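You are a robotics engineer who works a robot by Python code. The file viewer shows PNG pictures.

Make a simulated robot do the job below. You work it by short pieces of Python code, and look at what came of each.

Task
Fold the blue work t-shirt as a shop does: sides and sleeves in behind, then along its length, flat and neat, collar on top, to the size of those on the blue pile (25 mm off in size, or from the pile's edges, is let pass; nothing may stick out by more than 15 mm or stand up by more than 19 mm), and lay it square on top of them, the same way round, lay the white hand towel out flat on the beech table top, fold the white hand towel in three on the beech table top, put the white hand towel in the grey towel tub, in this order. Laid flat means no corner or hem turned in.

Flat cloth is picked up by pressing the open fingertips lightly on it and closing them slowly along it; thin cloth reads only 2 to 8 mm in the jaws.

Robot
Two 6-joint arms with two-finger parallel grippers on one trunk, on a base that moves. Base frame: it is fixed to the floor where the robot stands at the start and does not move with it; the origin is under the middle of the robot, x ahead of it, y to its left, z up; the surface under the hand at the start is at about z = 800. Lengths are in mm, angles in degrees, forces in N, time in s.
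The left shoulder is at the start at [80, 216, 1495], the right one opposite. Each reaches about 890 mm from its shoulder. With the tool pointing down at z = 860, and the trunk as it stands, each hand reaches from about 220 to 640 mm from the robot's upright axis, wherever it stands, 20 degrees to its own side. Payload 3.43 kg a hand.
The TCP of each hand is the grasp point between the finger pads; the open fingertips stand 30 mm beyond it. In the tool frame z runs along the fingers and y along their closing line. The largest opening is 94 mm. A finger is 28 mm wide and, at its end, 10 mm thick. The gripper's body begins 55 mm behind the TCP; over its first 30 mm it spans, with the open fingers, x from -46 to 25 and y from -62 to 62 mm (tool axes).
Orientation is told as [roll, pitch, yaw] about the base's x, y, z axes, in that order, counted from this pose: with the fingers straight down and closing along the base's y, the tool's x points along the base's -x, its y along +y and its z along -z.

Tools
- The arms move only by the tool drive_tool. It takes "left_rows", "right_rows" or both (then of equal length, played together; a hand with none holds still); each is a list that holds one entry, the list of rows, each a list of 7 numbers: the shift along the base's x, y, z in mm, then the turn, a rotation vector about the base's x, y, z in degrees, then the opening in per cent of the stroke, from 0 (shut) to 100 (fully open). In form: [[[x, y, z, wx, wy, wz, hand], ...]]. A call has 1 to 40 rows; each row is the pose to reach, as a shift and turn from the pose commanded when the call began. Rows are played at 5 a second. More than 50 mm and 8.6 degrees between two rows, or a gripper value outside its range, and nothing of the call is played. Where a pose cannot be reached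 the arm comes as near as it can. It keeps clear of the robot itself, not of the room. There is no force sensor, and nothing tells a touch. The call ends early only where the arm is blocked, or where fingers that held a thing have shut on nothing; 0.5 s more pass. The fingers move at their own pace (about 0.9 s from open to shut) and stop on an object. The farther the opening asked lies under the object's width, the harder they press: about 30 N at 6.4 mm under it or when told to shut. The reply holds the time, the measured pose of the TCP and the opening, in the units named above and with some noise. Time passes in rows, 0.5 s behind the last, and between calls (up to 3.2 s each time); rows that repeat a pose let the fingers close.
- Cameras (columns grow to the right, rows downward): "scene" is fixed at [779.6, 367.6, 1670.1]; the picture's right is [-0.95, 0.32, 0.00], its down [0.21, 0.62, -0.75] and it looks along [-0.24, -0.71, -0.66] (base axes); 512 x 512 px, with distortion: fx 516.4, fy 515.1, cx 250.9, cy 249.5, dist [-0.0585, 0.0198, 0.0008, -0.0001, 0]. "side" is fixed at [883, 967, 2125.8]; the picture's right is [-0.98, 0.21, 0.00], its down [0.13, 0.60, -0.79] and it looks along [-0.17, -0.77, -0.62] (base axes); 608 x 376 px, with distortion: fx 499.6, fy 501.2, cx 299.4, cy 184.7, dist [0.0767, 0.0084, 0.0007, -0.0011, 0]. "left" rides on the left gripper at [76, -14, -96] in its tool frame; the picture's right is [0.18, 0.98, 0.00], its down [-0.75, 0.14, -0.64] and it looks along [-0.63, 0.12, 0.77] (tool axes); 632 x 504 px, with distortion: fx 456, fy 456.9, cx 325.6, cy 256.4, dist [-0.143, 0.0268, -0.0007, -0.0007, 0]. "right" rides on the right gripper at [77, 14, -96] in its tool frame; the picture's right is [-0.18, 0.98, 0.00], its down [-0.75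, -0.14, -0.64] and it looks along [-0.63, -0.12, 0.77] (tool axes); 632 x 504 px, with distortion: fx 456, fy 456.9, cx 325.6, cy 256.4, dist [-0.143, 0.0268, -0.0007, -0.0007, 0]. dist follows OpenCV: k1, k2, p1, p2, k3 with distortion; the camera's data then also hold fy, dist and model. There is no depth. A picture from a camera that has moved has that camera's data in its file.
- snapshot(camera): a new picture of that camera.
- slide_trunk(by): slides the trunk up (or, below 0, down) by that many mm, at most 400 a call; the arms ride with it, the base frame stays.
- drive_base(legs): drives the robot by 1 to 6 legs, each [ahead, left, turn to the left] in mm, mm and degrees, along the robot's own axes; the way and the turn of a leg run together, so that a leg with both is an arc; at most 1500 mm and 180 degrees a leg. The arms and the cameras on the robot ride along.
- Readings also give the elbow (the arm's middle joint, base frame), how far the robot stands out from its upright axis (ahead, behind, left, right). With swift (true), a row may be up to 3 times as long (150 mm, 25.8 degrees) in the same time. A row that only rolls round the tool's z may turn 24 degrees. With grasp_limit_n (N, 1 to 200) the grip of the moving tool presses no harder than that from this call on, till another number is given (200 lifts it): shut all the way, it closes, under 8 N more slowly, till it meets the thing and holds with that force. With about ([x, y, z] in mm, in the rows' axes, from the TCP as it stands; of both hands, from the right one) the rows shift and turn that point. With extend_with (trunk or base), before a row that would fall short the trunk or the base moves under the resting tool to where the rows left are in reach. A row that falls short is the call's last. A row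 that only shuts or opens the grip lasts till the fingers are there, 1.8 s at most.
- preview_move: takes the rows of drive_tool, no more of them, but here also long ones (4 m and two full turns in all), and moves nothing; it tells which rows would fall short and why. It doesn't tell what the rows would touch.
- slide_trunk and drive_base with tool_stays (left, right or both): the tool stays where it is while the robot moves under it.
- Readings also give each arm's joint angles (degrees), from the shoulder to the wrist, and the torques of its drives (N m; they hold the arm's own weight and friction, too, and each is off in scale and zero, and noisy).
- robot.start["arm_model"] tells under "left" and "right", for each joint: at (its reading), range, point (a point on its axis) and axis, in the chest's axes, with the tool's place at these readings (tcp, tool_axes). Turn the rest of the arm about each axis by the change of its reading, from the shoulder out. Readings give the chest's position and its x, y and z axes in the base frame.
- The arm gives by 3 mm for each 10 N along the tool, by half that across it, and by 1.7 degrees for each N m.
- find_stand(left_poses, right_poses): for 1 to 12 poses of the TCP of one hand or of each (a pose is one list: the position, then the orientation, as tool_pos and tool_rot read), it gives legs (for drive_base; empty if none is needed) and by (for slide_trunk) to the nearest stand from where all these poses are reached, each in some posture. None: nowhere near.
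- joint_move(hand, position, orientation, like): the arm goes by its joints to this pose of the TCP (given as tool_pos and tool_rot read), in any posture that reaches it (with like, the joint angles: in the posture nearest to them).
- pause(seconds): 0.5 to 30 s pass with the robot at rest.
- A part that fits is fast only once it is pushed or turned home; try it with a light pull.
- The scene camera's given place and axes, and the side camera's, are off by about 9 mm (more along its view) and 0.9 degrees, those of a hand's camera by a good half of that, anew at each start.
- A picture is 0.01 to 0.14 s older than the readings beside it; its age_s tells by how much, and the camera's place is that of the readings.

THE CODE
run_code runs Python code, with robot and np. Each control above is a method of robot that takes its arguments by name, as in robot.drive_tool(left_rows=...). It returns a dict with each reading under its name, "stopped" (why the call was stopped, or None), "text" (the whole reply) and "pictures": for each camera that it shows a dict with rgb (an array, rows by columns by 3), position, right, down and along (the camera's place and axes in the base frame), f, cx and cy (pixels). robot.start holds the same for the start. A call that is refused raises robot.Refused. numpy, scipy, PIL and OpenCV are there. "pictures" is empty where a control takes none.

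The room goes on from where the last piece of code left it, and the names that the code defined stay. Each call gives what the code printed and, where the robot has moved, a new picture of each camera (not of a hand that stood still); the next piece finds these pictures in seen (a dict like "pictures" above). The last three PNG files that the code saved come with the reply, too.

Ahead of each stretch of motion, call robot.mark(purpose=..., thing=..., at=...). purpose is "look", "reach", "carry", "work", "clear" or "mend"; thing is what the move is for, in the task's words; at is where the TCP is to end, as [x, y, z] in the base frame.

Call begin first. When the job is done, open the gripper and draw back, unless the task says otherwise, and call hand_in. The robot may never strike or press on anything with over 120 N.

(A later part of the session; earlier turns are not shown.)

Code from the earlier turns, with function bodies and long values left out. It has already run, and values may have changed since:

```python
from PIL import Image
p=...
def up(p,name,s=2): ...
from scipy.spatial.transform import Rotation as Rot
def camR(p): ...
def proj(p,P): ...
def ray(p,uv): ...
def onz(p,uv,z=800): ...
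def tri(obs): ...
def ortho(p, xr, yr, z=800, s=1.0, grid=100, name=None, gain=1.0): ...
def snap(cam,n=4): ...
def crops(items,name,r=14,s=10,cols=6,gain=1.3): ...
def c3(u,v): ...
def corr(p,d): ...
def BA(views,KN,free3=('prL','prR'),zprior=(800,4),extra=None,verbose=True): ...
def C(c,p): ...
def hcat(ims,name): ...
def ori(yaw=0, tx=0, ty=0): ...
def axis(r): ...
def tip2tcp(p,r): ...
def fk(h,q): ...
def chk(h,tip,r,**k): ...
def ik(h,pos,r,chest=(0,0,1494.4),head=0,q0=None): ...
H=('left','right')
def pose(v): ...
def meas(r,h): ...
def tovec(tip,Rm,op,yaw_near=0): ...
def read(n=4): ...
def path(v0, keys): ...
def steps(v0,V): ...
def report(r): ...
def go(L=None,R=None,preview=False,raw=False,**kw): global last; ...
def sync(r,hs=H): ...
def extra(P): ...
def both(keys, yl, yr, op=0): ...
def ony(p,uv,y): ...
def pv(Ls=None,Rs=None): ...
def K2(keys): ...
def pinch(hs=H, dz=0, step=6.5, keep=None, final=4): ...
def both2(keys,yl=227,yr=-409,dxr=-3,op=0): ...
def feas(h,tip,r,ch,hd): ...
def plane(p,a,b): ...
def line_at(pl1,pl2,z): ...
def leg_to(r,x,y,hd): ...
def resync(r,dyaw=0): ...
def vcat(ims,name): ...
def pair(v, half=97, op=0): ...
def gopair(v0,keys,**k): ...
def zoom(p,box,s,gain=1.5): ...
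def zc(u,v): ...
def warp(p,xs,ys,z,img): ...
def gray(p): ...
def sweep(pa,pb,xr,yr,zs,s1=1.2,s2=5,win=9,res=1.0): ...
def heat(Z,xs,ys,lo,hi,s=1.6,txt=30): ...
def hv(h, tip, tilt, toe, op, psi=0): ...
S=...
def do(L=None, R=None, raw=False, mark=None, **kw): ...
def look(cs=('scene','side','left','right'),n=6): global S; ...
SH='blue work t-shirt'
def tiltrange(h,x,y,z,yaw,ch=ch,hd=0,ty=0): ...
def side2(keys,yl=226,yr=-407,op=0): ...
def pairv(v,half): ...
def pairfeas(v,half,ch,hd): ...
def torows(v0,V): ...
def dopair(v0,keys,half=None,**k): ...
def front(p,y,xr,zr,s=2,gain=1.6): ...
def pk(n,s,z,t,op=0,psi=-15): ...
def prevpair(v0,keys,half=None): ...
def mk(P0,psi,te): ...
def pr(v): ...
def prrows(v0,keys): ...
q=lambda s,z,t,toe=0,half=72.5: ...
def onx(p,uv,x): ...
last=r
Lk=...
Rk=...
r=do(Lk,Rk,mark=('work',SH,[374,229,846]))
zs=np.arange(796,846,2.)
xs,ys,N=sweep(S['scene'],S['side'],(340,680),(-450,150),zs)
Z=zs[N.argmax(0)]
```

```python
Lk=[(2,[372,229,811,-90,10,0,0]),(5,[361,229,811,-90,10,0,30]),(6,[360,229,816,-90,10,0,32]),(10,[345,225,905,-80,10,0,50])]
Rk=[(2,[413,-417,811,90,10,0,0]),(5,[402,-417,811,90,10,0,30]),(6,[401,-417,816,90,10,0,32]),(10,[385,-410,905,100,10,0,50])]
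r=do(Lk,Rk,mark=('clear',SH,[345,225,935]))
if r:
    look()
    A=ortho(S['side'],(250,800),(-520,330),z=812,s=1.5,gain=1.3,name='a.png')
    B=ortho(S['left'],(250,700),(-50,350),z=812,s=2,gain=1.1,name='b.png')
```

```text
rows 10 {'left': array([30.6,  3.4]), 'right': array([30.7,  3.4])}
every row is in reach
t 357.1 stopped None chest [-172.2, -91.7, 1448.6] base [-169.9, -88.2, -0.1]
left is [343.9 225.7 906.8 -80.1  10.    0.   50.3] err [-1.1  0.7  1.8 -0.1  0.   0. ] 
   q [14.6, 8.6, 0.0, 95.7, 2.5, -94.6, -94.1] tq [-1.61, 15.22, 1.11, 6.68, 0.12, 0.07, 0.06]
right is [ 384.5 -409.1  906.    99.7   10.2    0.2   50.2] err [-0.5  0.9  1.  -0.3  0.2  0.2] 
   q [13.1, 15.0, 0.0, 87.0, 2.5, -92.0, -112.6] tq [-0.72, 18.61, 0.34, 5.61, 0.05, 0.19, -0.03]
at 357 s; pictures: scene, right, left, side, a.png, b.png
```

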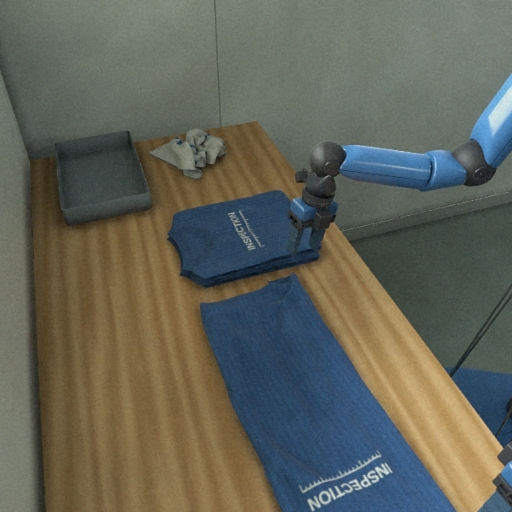

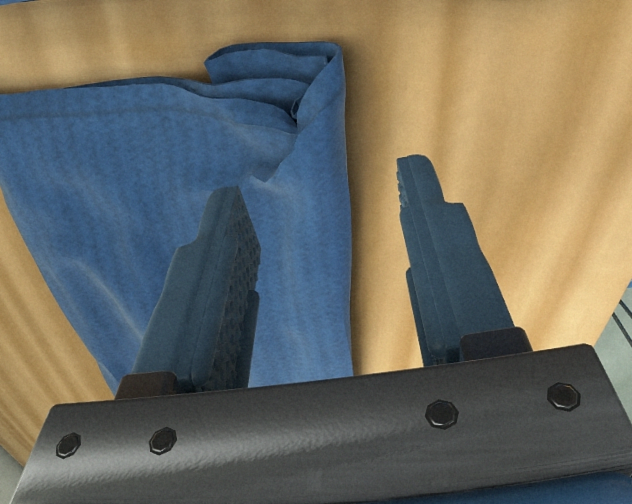

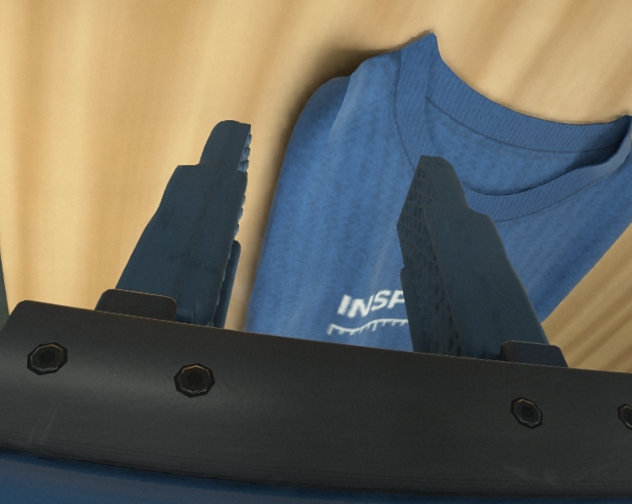

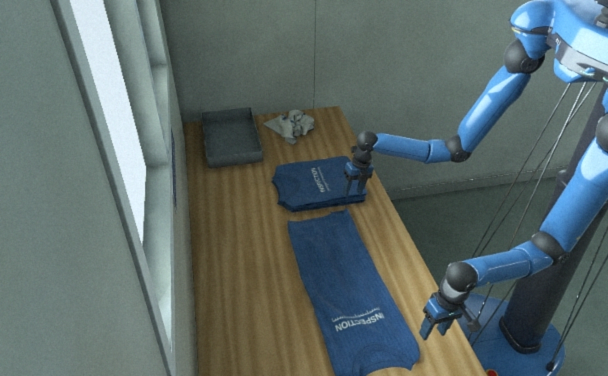

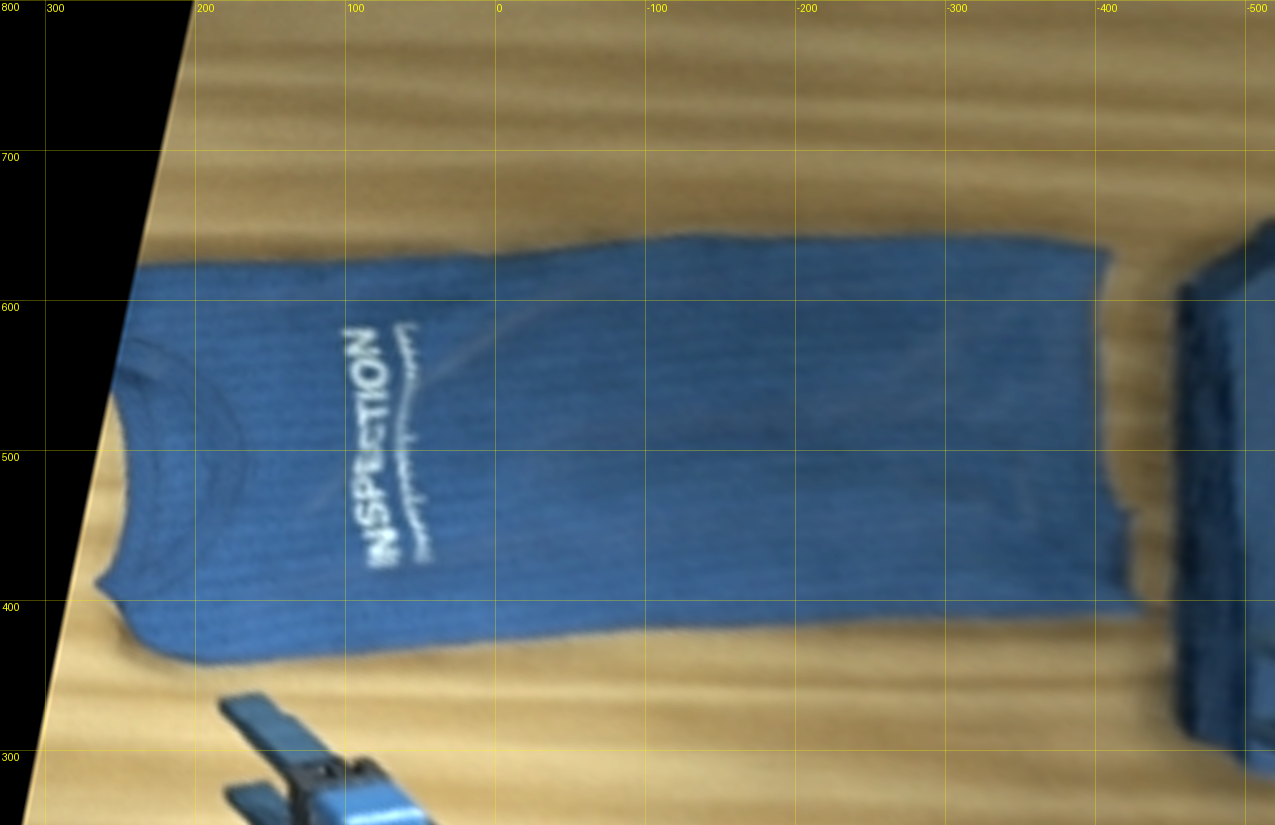

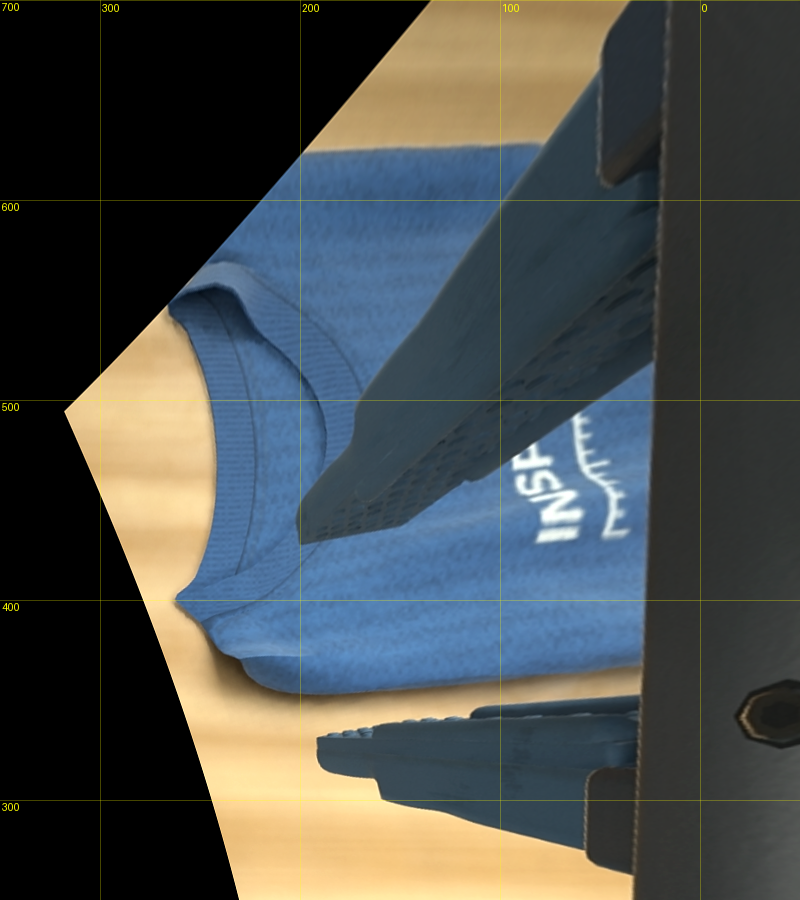

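```python
def margin(h,w,ch,hd):
    f,q,el=feas(h,np.array(w[:3],float),ori(*w[3:6]),np.array(ch,float),hd); return f,q
for st in [(0,-60,40),(0,-30,40),(0,0,40),(0,0,35),(-10,0,30),(0,30,30)]:
    for cz in (1448.6,1504):
        print(st,cz,pairfeas([492,169,802,3,0,0,50],68,[st[0],st[1],cz],st[2]))
print()
for cz in (1448.6,1504):
  for d in (500,560,620,680):
    for t in (50,60,70,80):
        o=pairfeas([d,0,1455,-90,t,0,0],68,[0,0,cz],0); print(cz,d,t,o[0])
```

```text
(0, -60, 40) 1448.6 [(np.True_, [-39, 28, 0, 49, 0, -77, 2]), (np.True_, [-4, 27, 0, 50, 0, -77, -139])]
(0, -60, 40) 1504 [(np.False_, [-39, 41, 0, 12, 0, -54, 2]), (np.False_, [-4, 41, 0, 12, 0, -54, -139])]
(0, -30, 40) 1448.6 [(np.True_, [-42, 28, 0, 49, 0, -77, 5]), (np.True_, [-1, 23, 0, 57, 0, -80, -142])]
(0, -30, 40) 1504 [(np.False_, [-42, 41, 0, 12, 0, -54, 5]), (np.True_, [-1, 29, 0, 36, 0, -65, -142])]
(0, 0, 40) 1448.6 [(np.True_, [-46, 28, 0, 48, 0, -77, 9]), (np.True_, [2, 19, 0, 63, 0, -82, -145])]
(0, 0, 40) 1504 [(np.False_, [-46, 41, 0, 12, 0, -54, 9]), (np.True_, [2, 23, 0, 45, 0, -69, -145])]
(0, 0, 35) 1448.6 [(np.True_, [-42, 24, 0, 55, 0, -79, 10]), (np.True_, [-4, 22, 0, 58, 0, -80, -144])]
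(0, 0, 35) 1504 [(np.True_, [-42, 31, 0, 32, 0, -63, 10]), (np.True_, [-4, 29, 0, 36, 0, -65, -144])]
(-10, 0, 30) 1448.6 [(np.True_, [-37, 22, 0, 58, 0, -80, 10]), (np.True_, [-9, 29, 0, 47, 0, -76, -144])]
(-10, 0, 30) 1504 [(np.True_, [-37, 28, 0, 38, 0, -66, 10]), (np.False_, [-9, 41, 0, 12, 0, -53, -144])]
(0, 30, 30) 1448.6 [(np.True_, [-41, 21, 0, 60, 0, -81, 14]), (np.True_, [-7, 23, 0, 57, 0, -80, -146])]
(0, 30, 30) 1504 [(np.True_, [-41, 26, 0, 40, 0, -67, 14]), (np.True_, [-7, 29, 0, 36, 0, -65, -146])]

1448.6 500 50 (np.False_, [-38, 42, 0, 138, -42, -115, -93])
1448.6 500 60 (np.False_, [-38, 42, 0, 143, -43, -115, -95])
1448.6 500 70 (np.False_, [-38, 42, 0, 147, -41, -115, -97])
1448.6 500 80 (np.False_, [-39, 37, 0, 147, -41, -104, -93])
1448.6 560 50 (np.False_, [-29, 48, 0, 128, -30, -115, -89])
1448.6 560 60 (np.False_, [-29, 46, 0, 134, -31, -115, -91])
1448.6 560 70 (np.True_, [-30, 44, 0, 139, -30, -113, -92])
1448.6 560 80 (np.True_, [-31, 36, 0, 142, -31, -99, -89])
1448.6 620 50 (np.False_, [-23, 54, 0, 116, -22, -115, -86])
1448.6 620 60 (np.False_, [-24, 52, 0, 124, -23, -115, -88])
1448.6 620 70 (np.True_, [-25, 46, 0, 129, -24, -105, -88])
1448.6 620 80 (np.True_, [-26, 39, 0, 132, -25, -92, -86])
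1448.6 680 50 (np.False_, [-19, 60, 0, 105, -17, -115, -85])
1448.6 680 60 (np.True_, [-20, 55, 0, 112, -19, -108, -85])
1448.6 680 70 (np.True_, [-21, 48, 0, 118, -20, -97, -85])
1448.6 680 80 (np.True_, [-22, 42, 0, 121, -22, -84, -84])
1504 500 50 (np.False_, [-35, 34, 0, 141, -35, -115, -88])
1504 500 60 (np.False_, [-36, 34, 0, 146, -37, -115, -90])
1504 500 70 (np.False_, [-37, 33, 0, 147, -38, -111, -91])
1504 500 80 (np.False_, [-39, 24, 0, 147, -41, -94, -84])
1504 560 50 (np.False_, [-28, 40, 0, 131, -26, -115, -86])
1504 560 60 (np.False_, [-28, 39, 0, 137, -28, -115, -88])
1504 560 70 (np.True_, [-30, 34, 0, 141, -29, -105, -87])
1504 560 80 (np.True_, [-31, 25, 0, 143, -30, -90, -84])
1504 620 50 (np.False_, [-23, 47, 0, 120, -20, -115, -85])
1504 620 60 (np.True_, [-24, 43, 0, 127, -22, -111, -86])
1504 620 70 (np.True_, [-25, 36, 0, 131, -23, -98, -85])
1504 620 80 (np.True_, [-26, 29, 0, 133, -25, -84, -82])
1504 680 50 (np.True_, [-19, 53, 0, 109, -16, -113, -84])
1504 680 60 (np.True_, [-20, 47, 0, 115, -18, -103, -84])
1504 680 70 (np.True_, [-21, 40, 0, 119, -20, -91, -83])
1504 680 80 (np.True_, [-22, 34, 0, 122, -22, -77, -81])
at 357 s; pictures: none, as the robot has not moved
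```

```python
HALF=68
st=(0,-50,38); b=last['robot x, y, heading']
tgt=np.array([492,165]); rel=Rot.from_euler('z',-st[2],degrees=True).apply([*(tgt-st[:2]),0]); cur=Rot.from_euler('z',b[2],degrees=True).apply(rel)[:2]+b[:2]
print(rel,cur)
Lv,Rv=pairv([cur[0],cur[1],905,3-(st[2]-b[2]),0,0,50],HALF+4)
r=do([(6,[325,20,925,-58,5,0,50]),(13,Lv)],[(13,Rv)],mark=('reach',SH,[424,165,935]))
if r:
    r=robot.drive_base(legs=[leg_to(last,*st)]); print(r['stopped'])
    r=robot.pause(seconds=0.5); h0=last['robot x, y, heading'][2]; last=r; report(r); resync(r,r['robot x, y, heading'][2]-h0)
    look()
    A=ortho(S['side'],(250,800),(-520,330),z=812,s=1.2,gain=1.3,name='a.png')
    hcat([ortho(S[h],(300,700),(0,350),z=814,s=2,gain=1.1,grid=50) for h in H],'b.png')
```

```text
[ 520.1 -133.5    0. ] [ 349.9 -222.6]
rows 13 {'left': array([45.4,  4.9]), 'right': array([17.1,  5.3])}
every row is in reach
t 360.1 stopped None chest [-172.2, -91.6, 1448.6] base [-169.9, -88.2, -0.1]
left is [ 289.5 -181.1  906.4  -35.     0.1   -0.1   50.3] err [-1.5  0.1  1.4  0.1  0.1 -0.1] 
   q [-38.5, 21.7, 0.0, 77.8, 0.0, -99.4, 3.6] tq [-1.28, 18.01, 1.1, 7.03, 0.13, -0.01, 0.06]
right is [ 408.3 -263.   906.2  144.7   -0.1    0.1   50.2] err [-0.6  1.   1.2 -0.2 -0.1  0.1] 
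   q [-5.2, 24.4, 0.0, 73.5, 0.1, -98.0, -139.6] tq [0.02, 21.95, 0.41, 5.27, 0.08, 0.04, -0.07]
None
t 362.7 stopped None chest [-1.7, -51.3, 1448.6] base [-0.1, -53.0, 38.7]
left is [415.5 166.6 906.3   3.4   0.2   0.   50.3] err [124.5 347.8   1.3  38.5   0.2   0. ] 
   q [-38.4, 21.7, 0.0, 77.8, 0.0, -99.3, 3.5] tq [-1.72, 18.54, 1.1, 6.72, 0.08, -0.08, 0.09]
right is [559.3 175.9 905.6 183.1  -0.1  -0.   50.2] err [150.5 439.9   0.6  38.2  -0.1  -0. ] 
   q [-5.1, 24.5, 0.0, 73.4, 0.1, -97.9, -139.6] tq [-0.62, 21.36, 0.36, 5.72, -0.03, 0.0, -0.09]
{'left': array([415.5, 166.6, 906.3,   3.4,   0.2,   0. ,  50. ]), 'right': array([559.3, 175.9, 905.6, 183.1,  -0.1,  -0. ,  50. ])}
at 363 s; pictures: scene, right, left, side, a.png, b.png
```

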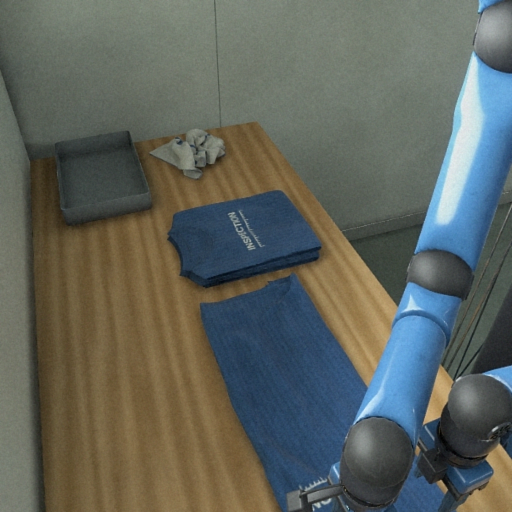

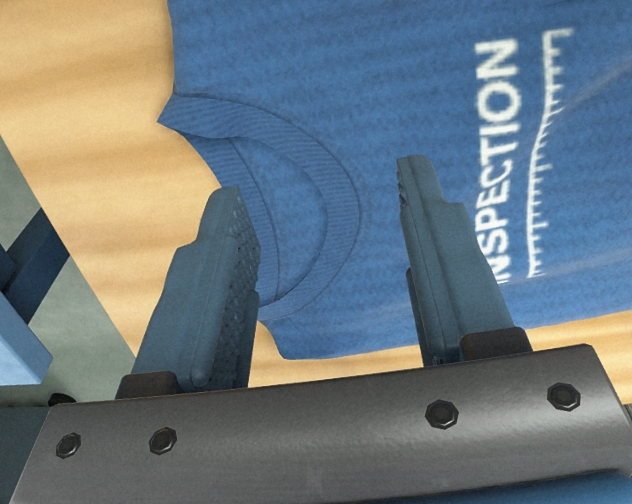

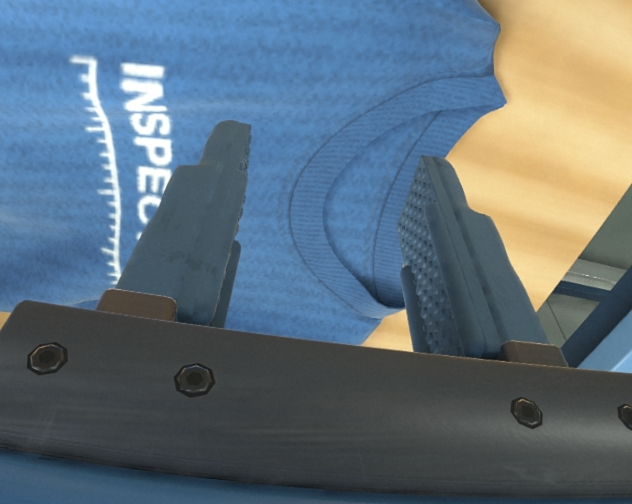

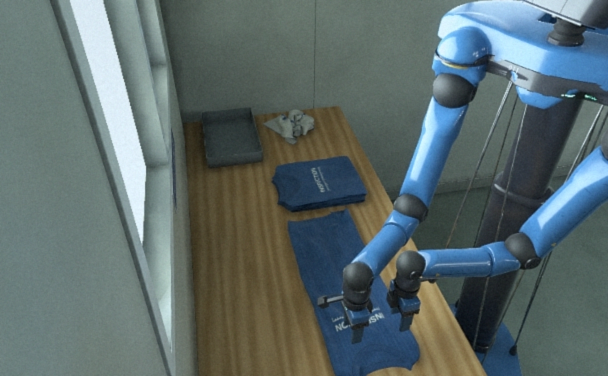

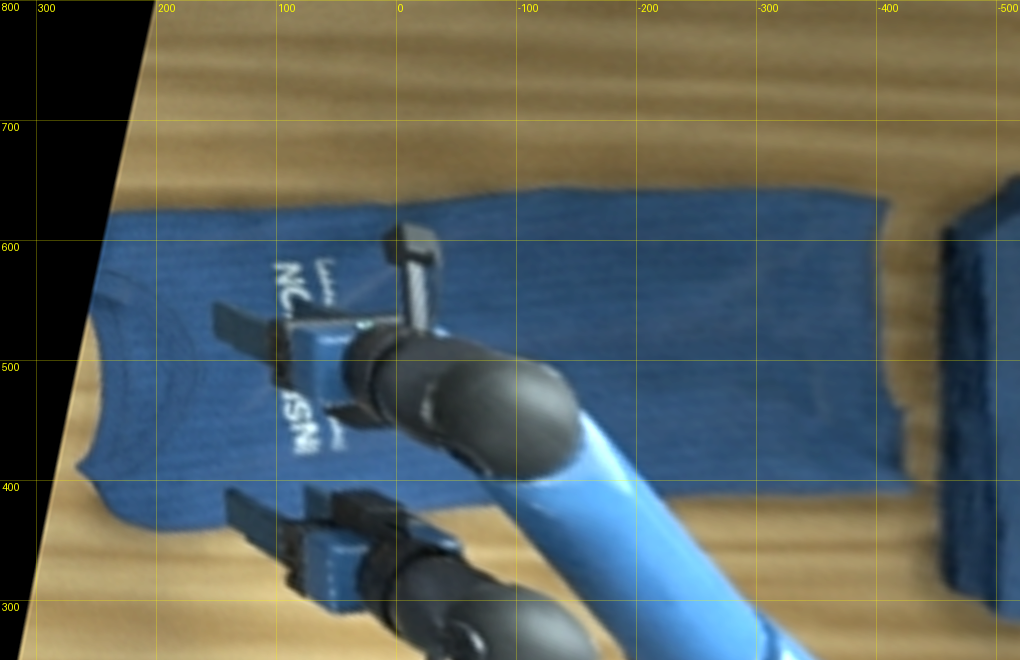

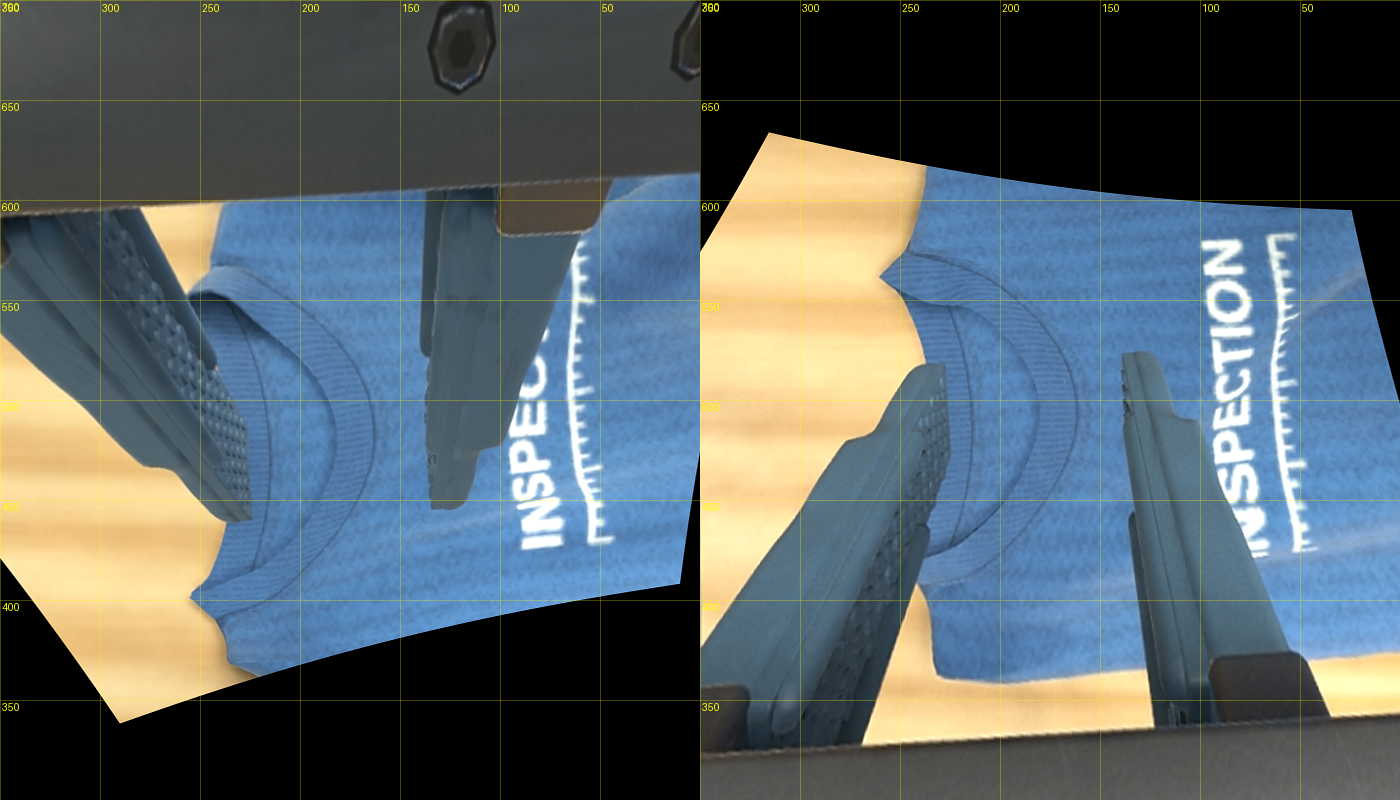

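```python
L1,R1=pairv([492,164.5,830,3,0,0,50],68); L2,R2=pairv([492,164.5,802.5,3,0,0,50],68)
r=do([(4,L1),(8,L2)],[(4,R1),(8,R2)],mark=('reach',SH,[424,161,832]))
if r:
    r=pinch()
    look(('left','right','side'),4)
    hcat([Image.fromarray(S[h]['rgb']) for h in H],'b.png')
    zoom(S['side'],(290,230,450,376),6,1.5).save('a.png')
```

```text
rows 8 {'left': array([25.8,  0.2]), 'right': array([25.5,  0. ])}
every row is in reach
t 364.8 stopped None chest [-3.2, -52.4, 1448.8] base [-0.1, -52.9, 38.7]
left is [424.7 160.3 805.2   2.9   0.1  -0.2  50.3] err [ 0.6 -0.6  2.7 -0.1  0.1 -0.2] 
   q [-39.0, 26.5, 0.0, 51.7, 0.3, -78.1, 3.4] tq [-1.66, 16.89, 1.25, 4.96, 0.05, 0.19, 0.14]
right is [560.1 167.9 805.3 183.1  -0.    0.1  50.2] err [ 0.2 -0.2  2.8  0.1 -0.   0.1] 
   q [-4.4, 26.8, 0.0, 51.3, 0.1, -78.0, -140.3] tq [-0.28, 18.67, 0.21, 4.35, -0.06, 0.04, -0.08]
t 378.8 stopped None chest [-3.2, -53.1, 1448.7] base [-0.1, -52.9, 38.7]
left is [425.2 159.4 805.8   3.1   0.1   0.    6.1] err [ 1.1 -1.5  3.3  0.1  0.1  0. ] 
   q [-39.1, 26.6, 0.0, 51.7, 0.0, -78.2, 3.8] tq [-0.9, 15.77, 1.16, 4.21, -0.34, -0.2, 0.11]
right is [560.4 167.9 805.9 183.2   0.1   0.    4.4] err [ 0.4 -0.2  3.4  0.2  0.1  0. ] 
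   q [-4.5, 26.9, 0.0, 51.2, -0.1, -78.1, -140.3] tq [-0.57, 19.38, 0.45, 4.11, -0.01, 0.2, -0.1]
at 379 s; pictures: scene, right, left, side, b.png, a.png
```

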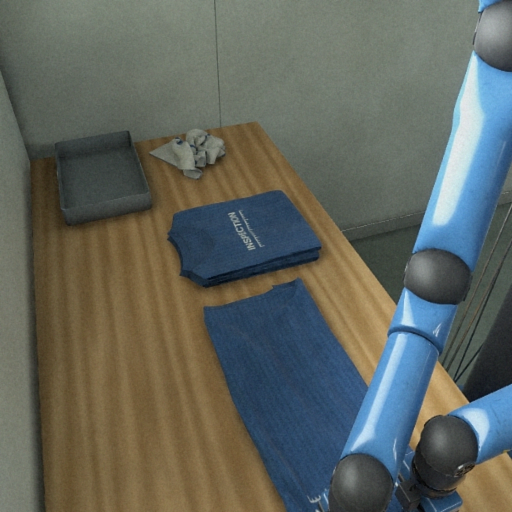

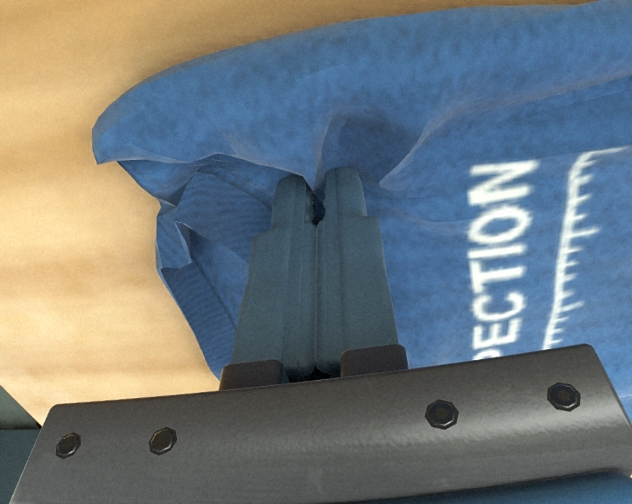

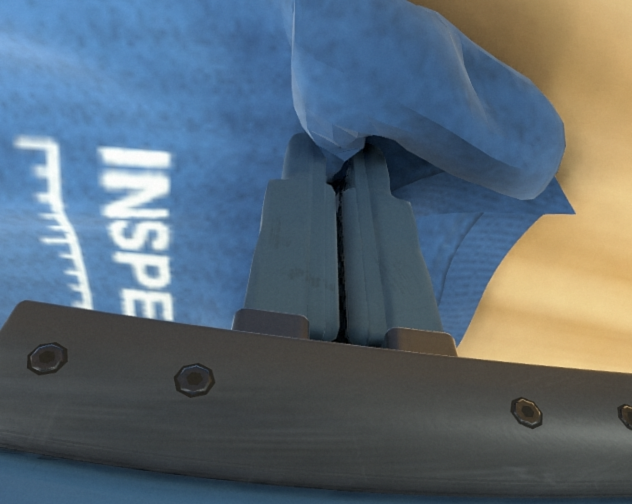

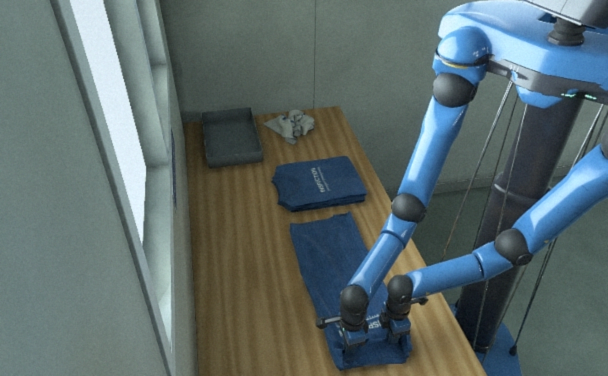

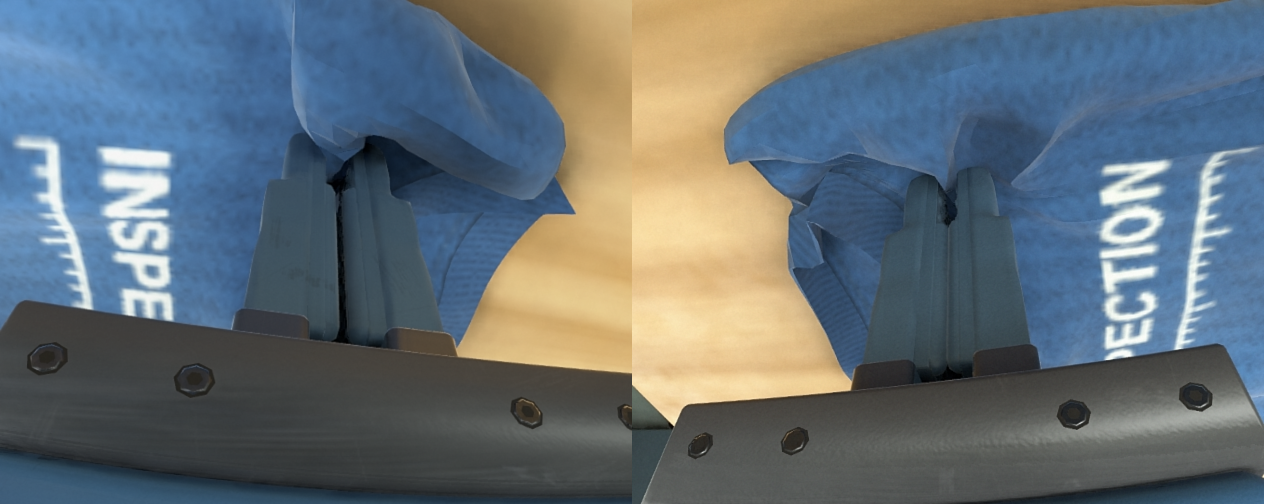

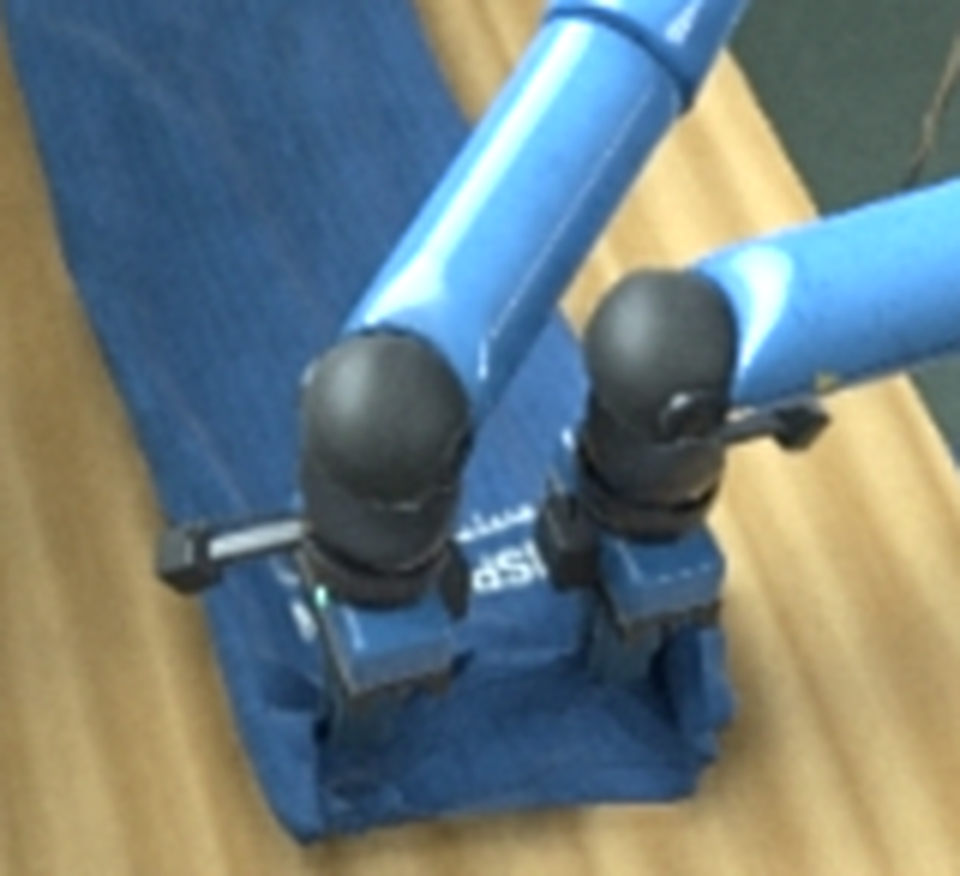

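```python
v0=[492,164.5,802.5,3,0,0,0]
for end in ([540,170,1460,-30,72,0,0],[560,170,1460,-51,72,0,0],[540,200,1460,-51,72,0,0],[580,200,1460,-40,72,0,0]):
    keys=[(3,[492,160,850,3,6,0,0]),(10,[500,130,1090,3,38,0,0]),(17,[515,150,1330,-3,63,0,0]),(21,[(515+end[0])/2,(150+end[1])/2+5,1435,-14,71,0,0]),(29,end)]
    print(end,prevpair(v0,keys)[:400])
    print(pairfeas(end,68,last['chest position'],38.7))
print()
for bx in (-60,-100):
  for x,z in [(605,1440),(520,1330),(400,1200),(290,1085),(330,1060),(430,980),(500,910),(552,850)]:
    ok=[t for t in range(0,91,5) if all(o[0] for o in pairfeas([x,-606,z,-90,t,0,0],68,[bx,-606,1448.6],0))]
    print(bx,x,z,ok[:1],ok[-1:])
```

```text
[540, 170, 1460, -30, 72, 0, 0] left hand would fall short: row 5, 6, 7, 8, 9, 10, 11, 12, 13, 14, 15, 16, 17, 18, 19, 20, 21, 22, 23, 24, 25, 26, 27, 28, 29 (row 5: the arm would meet the other arm; short by 22.0 mm and 3.0 degrees; no clear posture reaches the last pose from here; it does with the base -100.0 mm ahead and 0.0 to the left; it does with the tool turned by [15.0, -16.0, -20.0] degrees about the base axes; with ex
[(np.True_, [-58, 52, 0, 104, -73, -102, -66]), (np.True_, [17, 44, 0, 136, 39, -108, -90])]
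[560, 170, 1460, -51, 72, 0, 0] left hand would fall short: row 5, 6, 7, 8, 9, 10, 11, 12, 13, 14, 15, 16, 17, 18, 19, 20, 21, 22, 23, 24, 25, 26, 27, 28 (row 5: the arm would meet the other arm; short by 22.0 mm and 3.0 degrees; another posture of the arm reaches the last pose; with extend_with the robot looks for a place from which the rows are in reach)
right hand would fall short: row 25, 26 (row 25: the arm would meet the o
[(np.True_, [-50, 49, 0, 114, -47, -97, -77]), (np.True_, [7, 44, 0, 143, 7, -115, -89])]
[540, 200, 1460, -51, 72, 0, 0] left hand would fall short: row 5, 6, 7, 8, 9, 10, 11, 12, 13, 14, 15, 16, 17, 18, 19, 20, 21, 22, 23, 24, 25, 26, 27 (row 5: the arm would meet the other arm; short by 22.0 mm and 3.0 degrees; another posture of the arm reaches the last pose; with extend_with the robot looks for a place from which the rows are in reach)
right hand would fall short: row 23 (row 23: the arm would meet the other arm
[(np.True_, [-46, 48, 0, 119, -44, -99, -80]), (np.True_, [-1, 44, 0, 143, -1, -114, -90])]
[580, 200, 1460, -40, 72, 0, 0] left hand would fall short: row 5, 6, 7, 8, 9, 10, 11, 12, 13, 14, 15, 16, 17, 18, 19, 20, 21, 22, 23, 24, 25, 26, 27 (row 5: the arm would meet the other arm; short by 22.0 mm and 3.0 degrees; another posture of the arm reaches the last pose; with extend_with the robot looks for a place from which the rows are in reach)
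right hand would fall short: row 24 (row 24: the arm would meet the other arm
[(np.True_, [-50, 52, 0, 104, -57, -96, -69]), (np.True_, [11, 45, 0, 132, 22, -105, -91])]

-60 605 1440 [55] [90]
-60 520 1330 [55] [90]
-60 400 1200 [45] [90]
-60 290 1085 [45] [90]
-60 330 1060 [25] [90]
-60 430 980 [5] [90]
-60 500 910 [0] [90]
-60 552 850 [0] [85]
-100 605 1440 [50] [90]
-100 520 1330 [50] [90]
-100 400 1200 [45] [90]
-100 290 1085 [30] [90]
-100 330 1060 [25] [90]
-100 430 980 [0] [90]
-100 500 910 [0] [90]
-100 552 850 [5] [80]
at 379 s; pictures: scene, side
```

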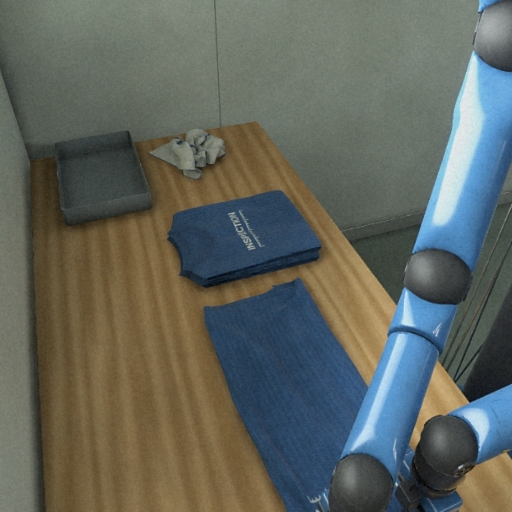

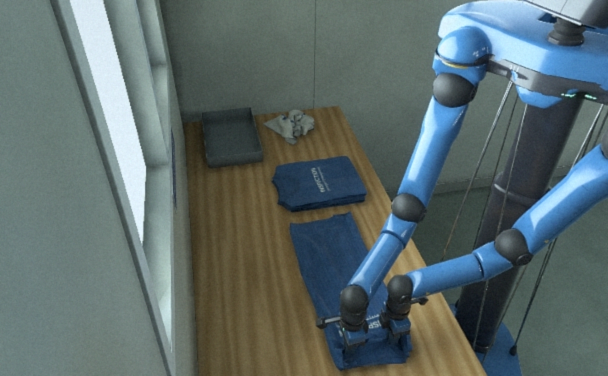

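```python
ch=last['chest position']
def mint(v):
    for t in range(0,91,3):
        if all(o[0] for o in pairfeas([*v[:4],t,0,0],68,ch,38.7)): return t
cands={
'A':[(3,[492,166,850,2,3,0,0]),(9,[505,190,1050,-10,22,0,0]),(15,[525,225,1260,-26,52,0,0]),(20,[540,240,1410,-40,68,0,0]),(25,[550,245,1460,-50,72,0,0])],
'B':[(3,[492,166,850,2,3,0,0]),(9,[510,200,1050,-5,22,0,0]),(15,[540,250,1260,-16,50,0,0]),(20,[560,270,1410,-30,66,0,0]),(26,[570,260,1460,-48,70,0,0])],
'C':[(3,[492,166,850,1,3,0,0]),(9,[510,180,1050,-15,22,0,0]),(15,[545,205,1260,-32,50,0,0]),(20,[570,215,1410,-42,66,0,0]),(24,[580,215,1460,-48,70,0,0])],
}
for k,keys in cands.items():
    print(k,[mint(v) for n,v in keys]); print(prevpair(v0,keys)[:330])
```

```text
A [0, 24, 48, 63, 69]
left hand would fall short: row 10, 11, 12, 13, 14 (row 10: joint 5 at its end (1 is at the shoulder); short by 33.0 mm and 4.0 degrees; another posture of the arm reaches the last pose; with extend_with the robot looks for a place from which the rows are in reach)
B [0, 24, 51, 54, 63]
left hand would fall short: row 9, 10, 11, 12, 13, 14, 15, 16, 17, 18 (row 9: joint 5 at its end (1 is at the shoulder); short by 6.0 mm and 0.0 degrees; another posture of the arm reaches the last pose; with extend_with the robot looks for a place from which the rows are in reach)
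C [0, 18, 45, 60, 66]
every row is in reach
at 379 s; pictures: scene, side
```

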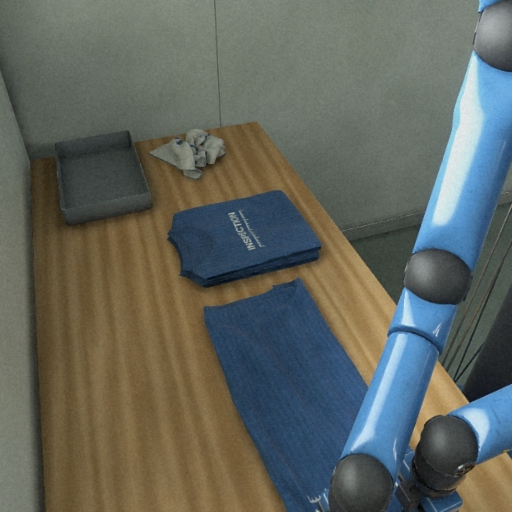

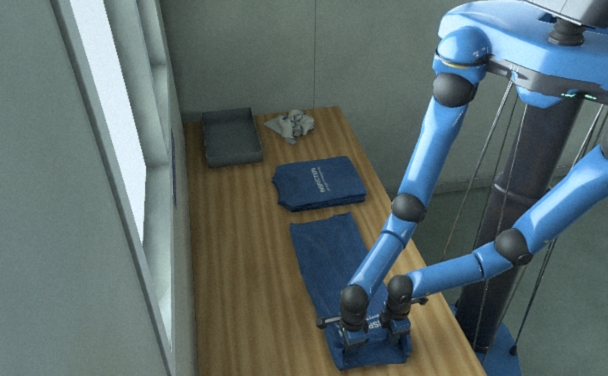

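```python
v1=[515,184,1085,-17.5,27,0,0]
r=dopair(v0,[(4,[492,166,850,1,3,0,0]),(13,v1)],mark=('carry',SH,[580,215,1470]))
if r:
    look()
    hcat([Image.fromarray(S[h]['rgb']) for h in H],'b.png')
    zoom(S['side'],(270,190,480,376),5,1.5).save('a.png')
```

```text
rows 13 {'left': array([35.5,  4.7]), 'right': array([35.3,  4.7])}
every row is in reach
t 381.9 stopped None chest [-1.8, -51.9, 1448.6] base [-0.1, -52.9, 38.7]
left is [ 450.6  203.6 1085.7  -17.6    8.2   25.4    4.9] err [ 0.4 -0.8  0.7 -0.1  0.1 -0.4] 
   q [-45.7, 29.4, 0.0, 94.2, -29.2, -115.2, -24.8] tq [-1.67, 20.47, 1.09, 6.0, -0.55, 0.02, 0.11]
right is [ 579.8  163.2 1085.   162.5    8.1   25.9    3.4] err [-0.1 -0.3 -0.  -0.  -0.1  0.1] 
   q [5.0, 19.4, 0.0, 110.5, 17.6, -107.4, -120.4] tq [0.22, 19.15, 0.35, 5.52, 0.29, 0.59, -0.14]
at 384 s; pictures: scene, right, left, side, b.png, a.png
```

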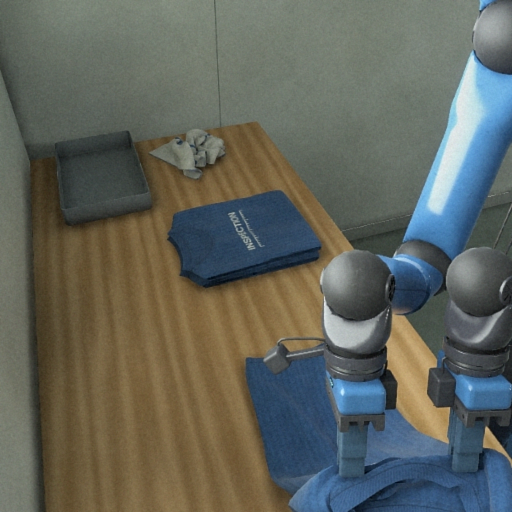

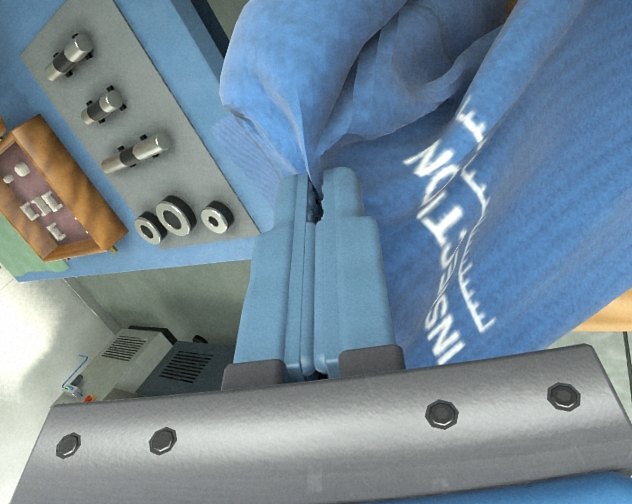

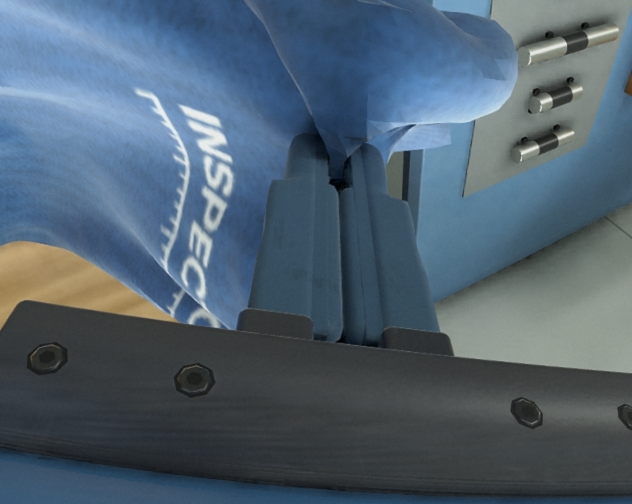

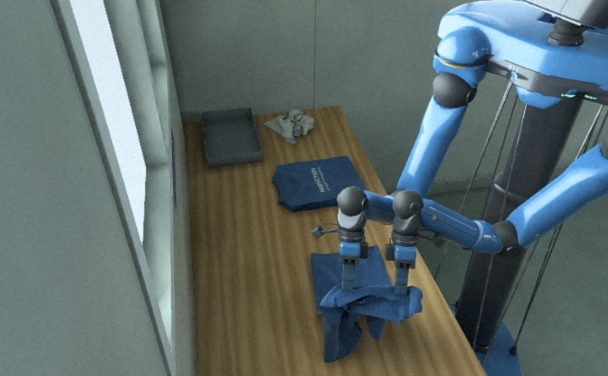

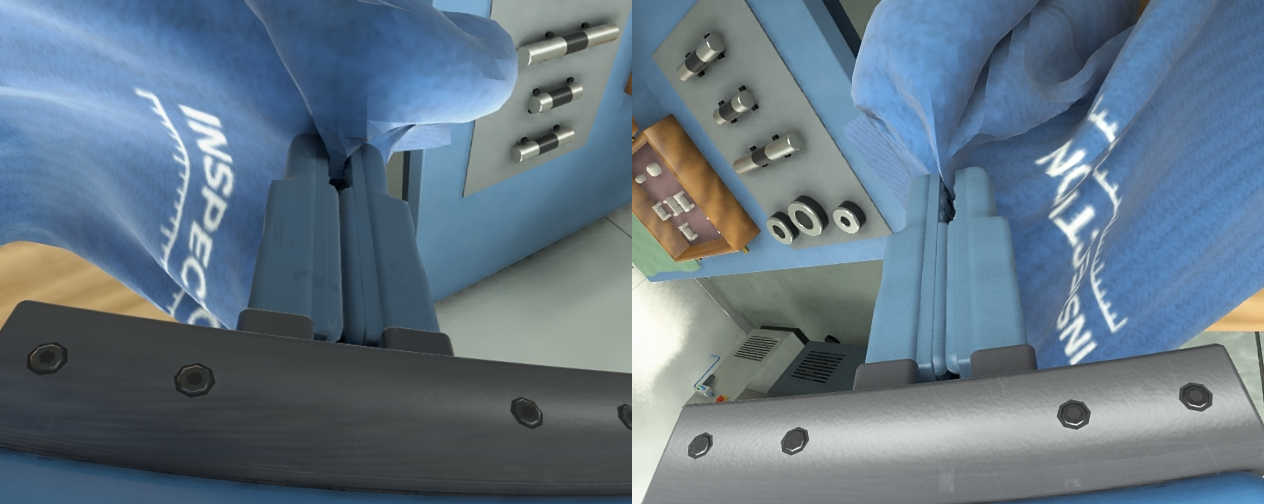

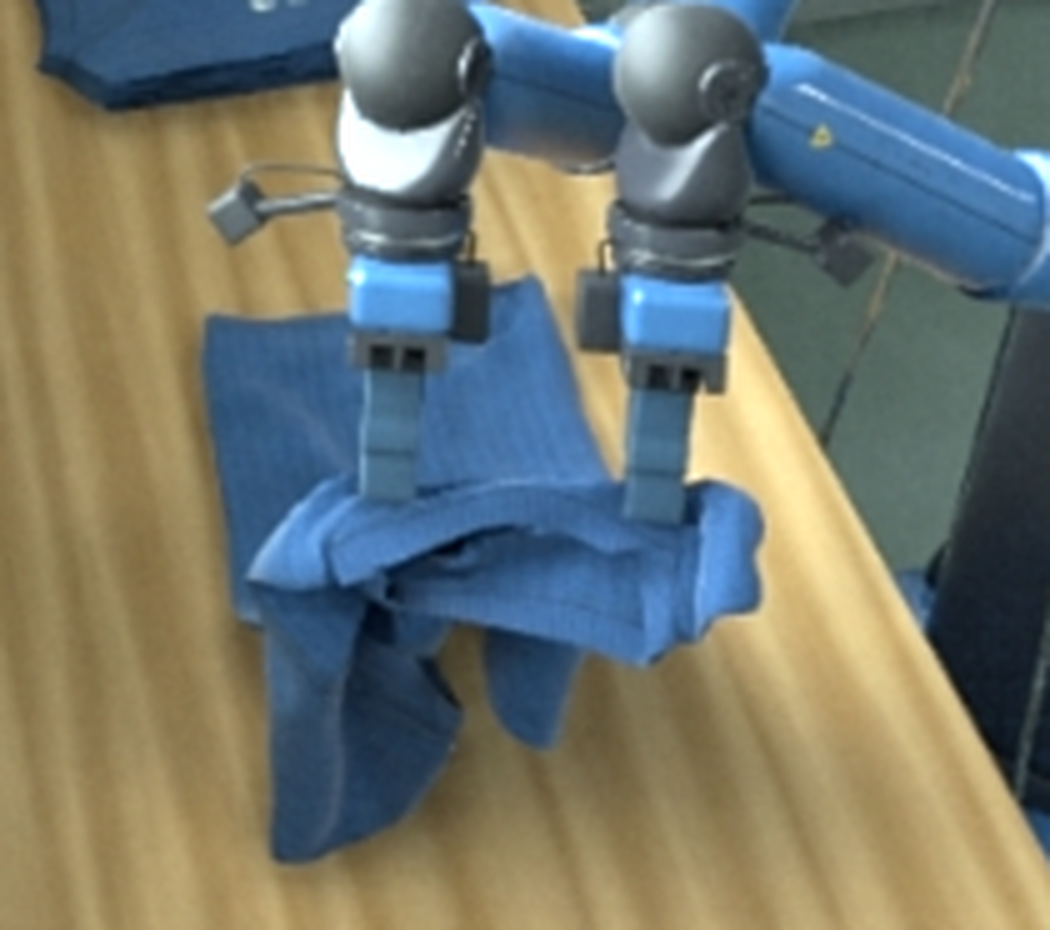

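```python
look(n=12)
zoom(S['side'],(300,265,440,376),8,1.9).save('a.png')
zoom(S['right'],(180,0,632,300),2.6,1.25).save('b.png')
zoom(S['scene'],(230,380,512,512),4.4,1.6).save('c.png')
p=S['side']
for name,uv in dict(fartip=(270+290/5,190+860/5),farcuff=(270+462/5,190+715/5),neartip=(270+545/5,190+745/5),farsh=(270+250/5,190+578/5)).items():
    print(name,[onz(p,uv,z).round().tolist() for z in (810,860,910,960,1010,1060)])
```

```text
Traceback (most recent call last):
  File "code119", line 3, in <module>
    zoom(S['right'],(180,0,632,300),2.6,1.25).save('b.png')
    ~~~~^^^^^^^^^^^^^^^^^^^^^^^^^^^^^^^^^^^^^
  File "code34", line 5, in zoom
    im=Image.fromarray(np.clip(p['rgb']*gain,0,255).astype(np.uint8)).crop(box); return im.resize((im.width*s,im.height*s),Image.LANCZOS)
                                                                                        ~~~~~~~~~^^^^^^^^^^^^^^^^^^^^^^^^^^^^^^^^^^^^^^^^
TypeError: 'float' object cannot be interpreted as an integer
at 384 s; pictures: a.png
```

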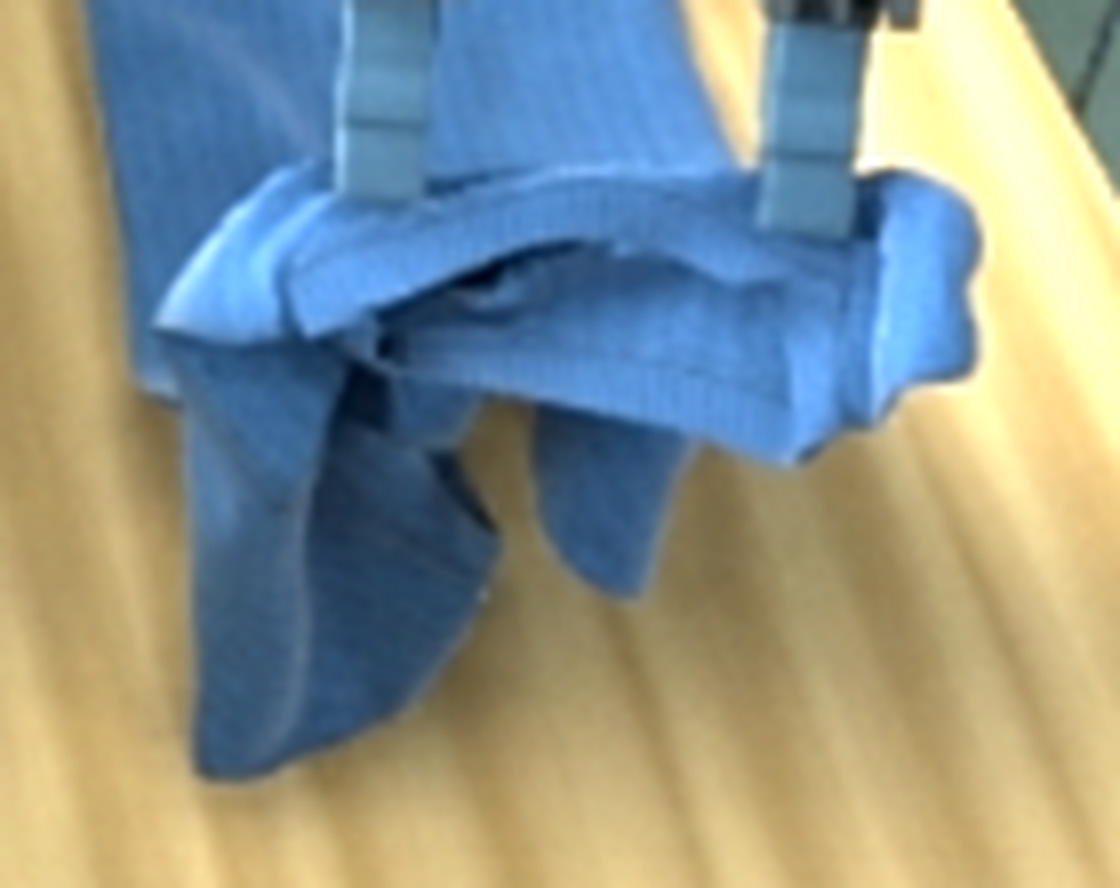

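```python
zoom(S['right'],(180,0,632,300),3,1.25).save('b.png')
zoom(S['scene'],(230,380,512,512),4,1.6).save('c.png')
p=S['side']
for name,uv in dict(fartip=(270+290/5,190+860/5),farcuff=(270+462/5,190+715/5),neartip=(270+545/5,190+745/5),farsh=(270+250/5,190+578/5)).items():
    print(name,[onz(p,uv,z).round().tolist() for z in (810,860,910,960,1010,1060)])
```

```text
fartip [[[632.0, 194.0, 810.0]], [[641.0, 224.0, 860.0]], [[650.0, 254.0, 910.0]], [[660.0, 283.0, 960.0]], [[669.0, 313.0, 1010.0]], [[679.0, 342.0, 1060.0]]]
farcuff [[[505.0, 123.0, 810.0]], [[519.0, 156.0, 860.0]], [[533.0, 188.0, 910.0]], [[548.0, 220.0, 960.0]], [[562.0, 253.0, 1010.0]], [[576.0, 285.0, 1060.0]]]
neartip [[[463.0, 153.0, 810.0]], [[479.0, 185.0, 860.0]], [[494.0, 216.0, 910.0]], [[510.0, 247.0, 960.0]], [[526.0, 278.0, 1010.0]], [[542.0, 309.0, 1060.0]]]
farsh [[[607.0, -1.0, 810.0]], [[617.0, 36.0, 860.0]], [[627.0, 73.0, 910.0]], [[638.0, 110.0, 960.0]], [[648.0, 147.0, 1010.0]], [[658.0, 184.0, 1060.0]]]
at 384 s; pictures: b.png, c.png
```

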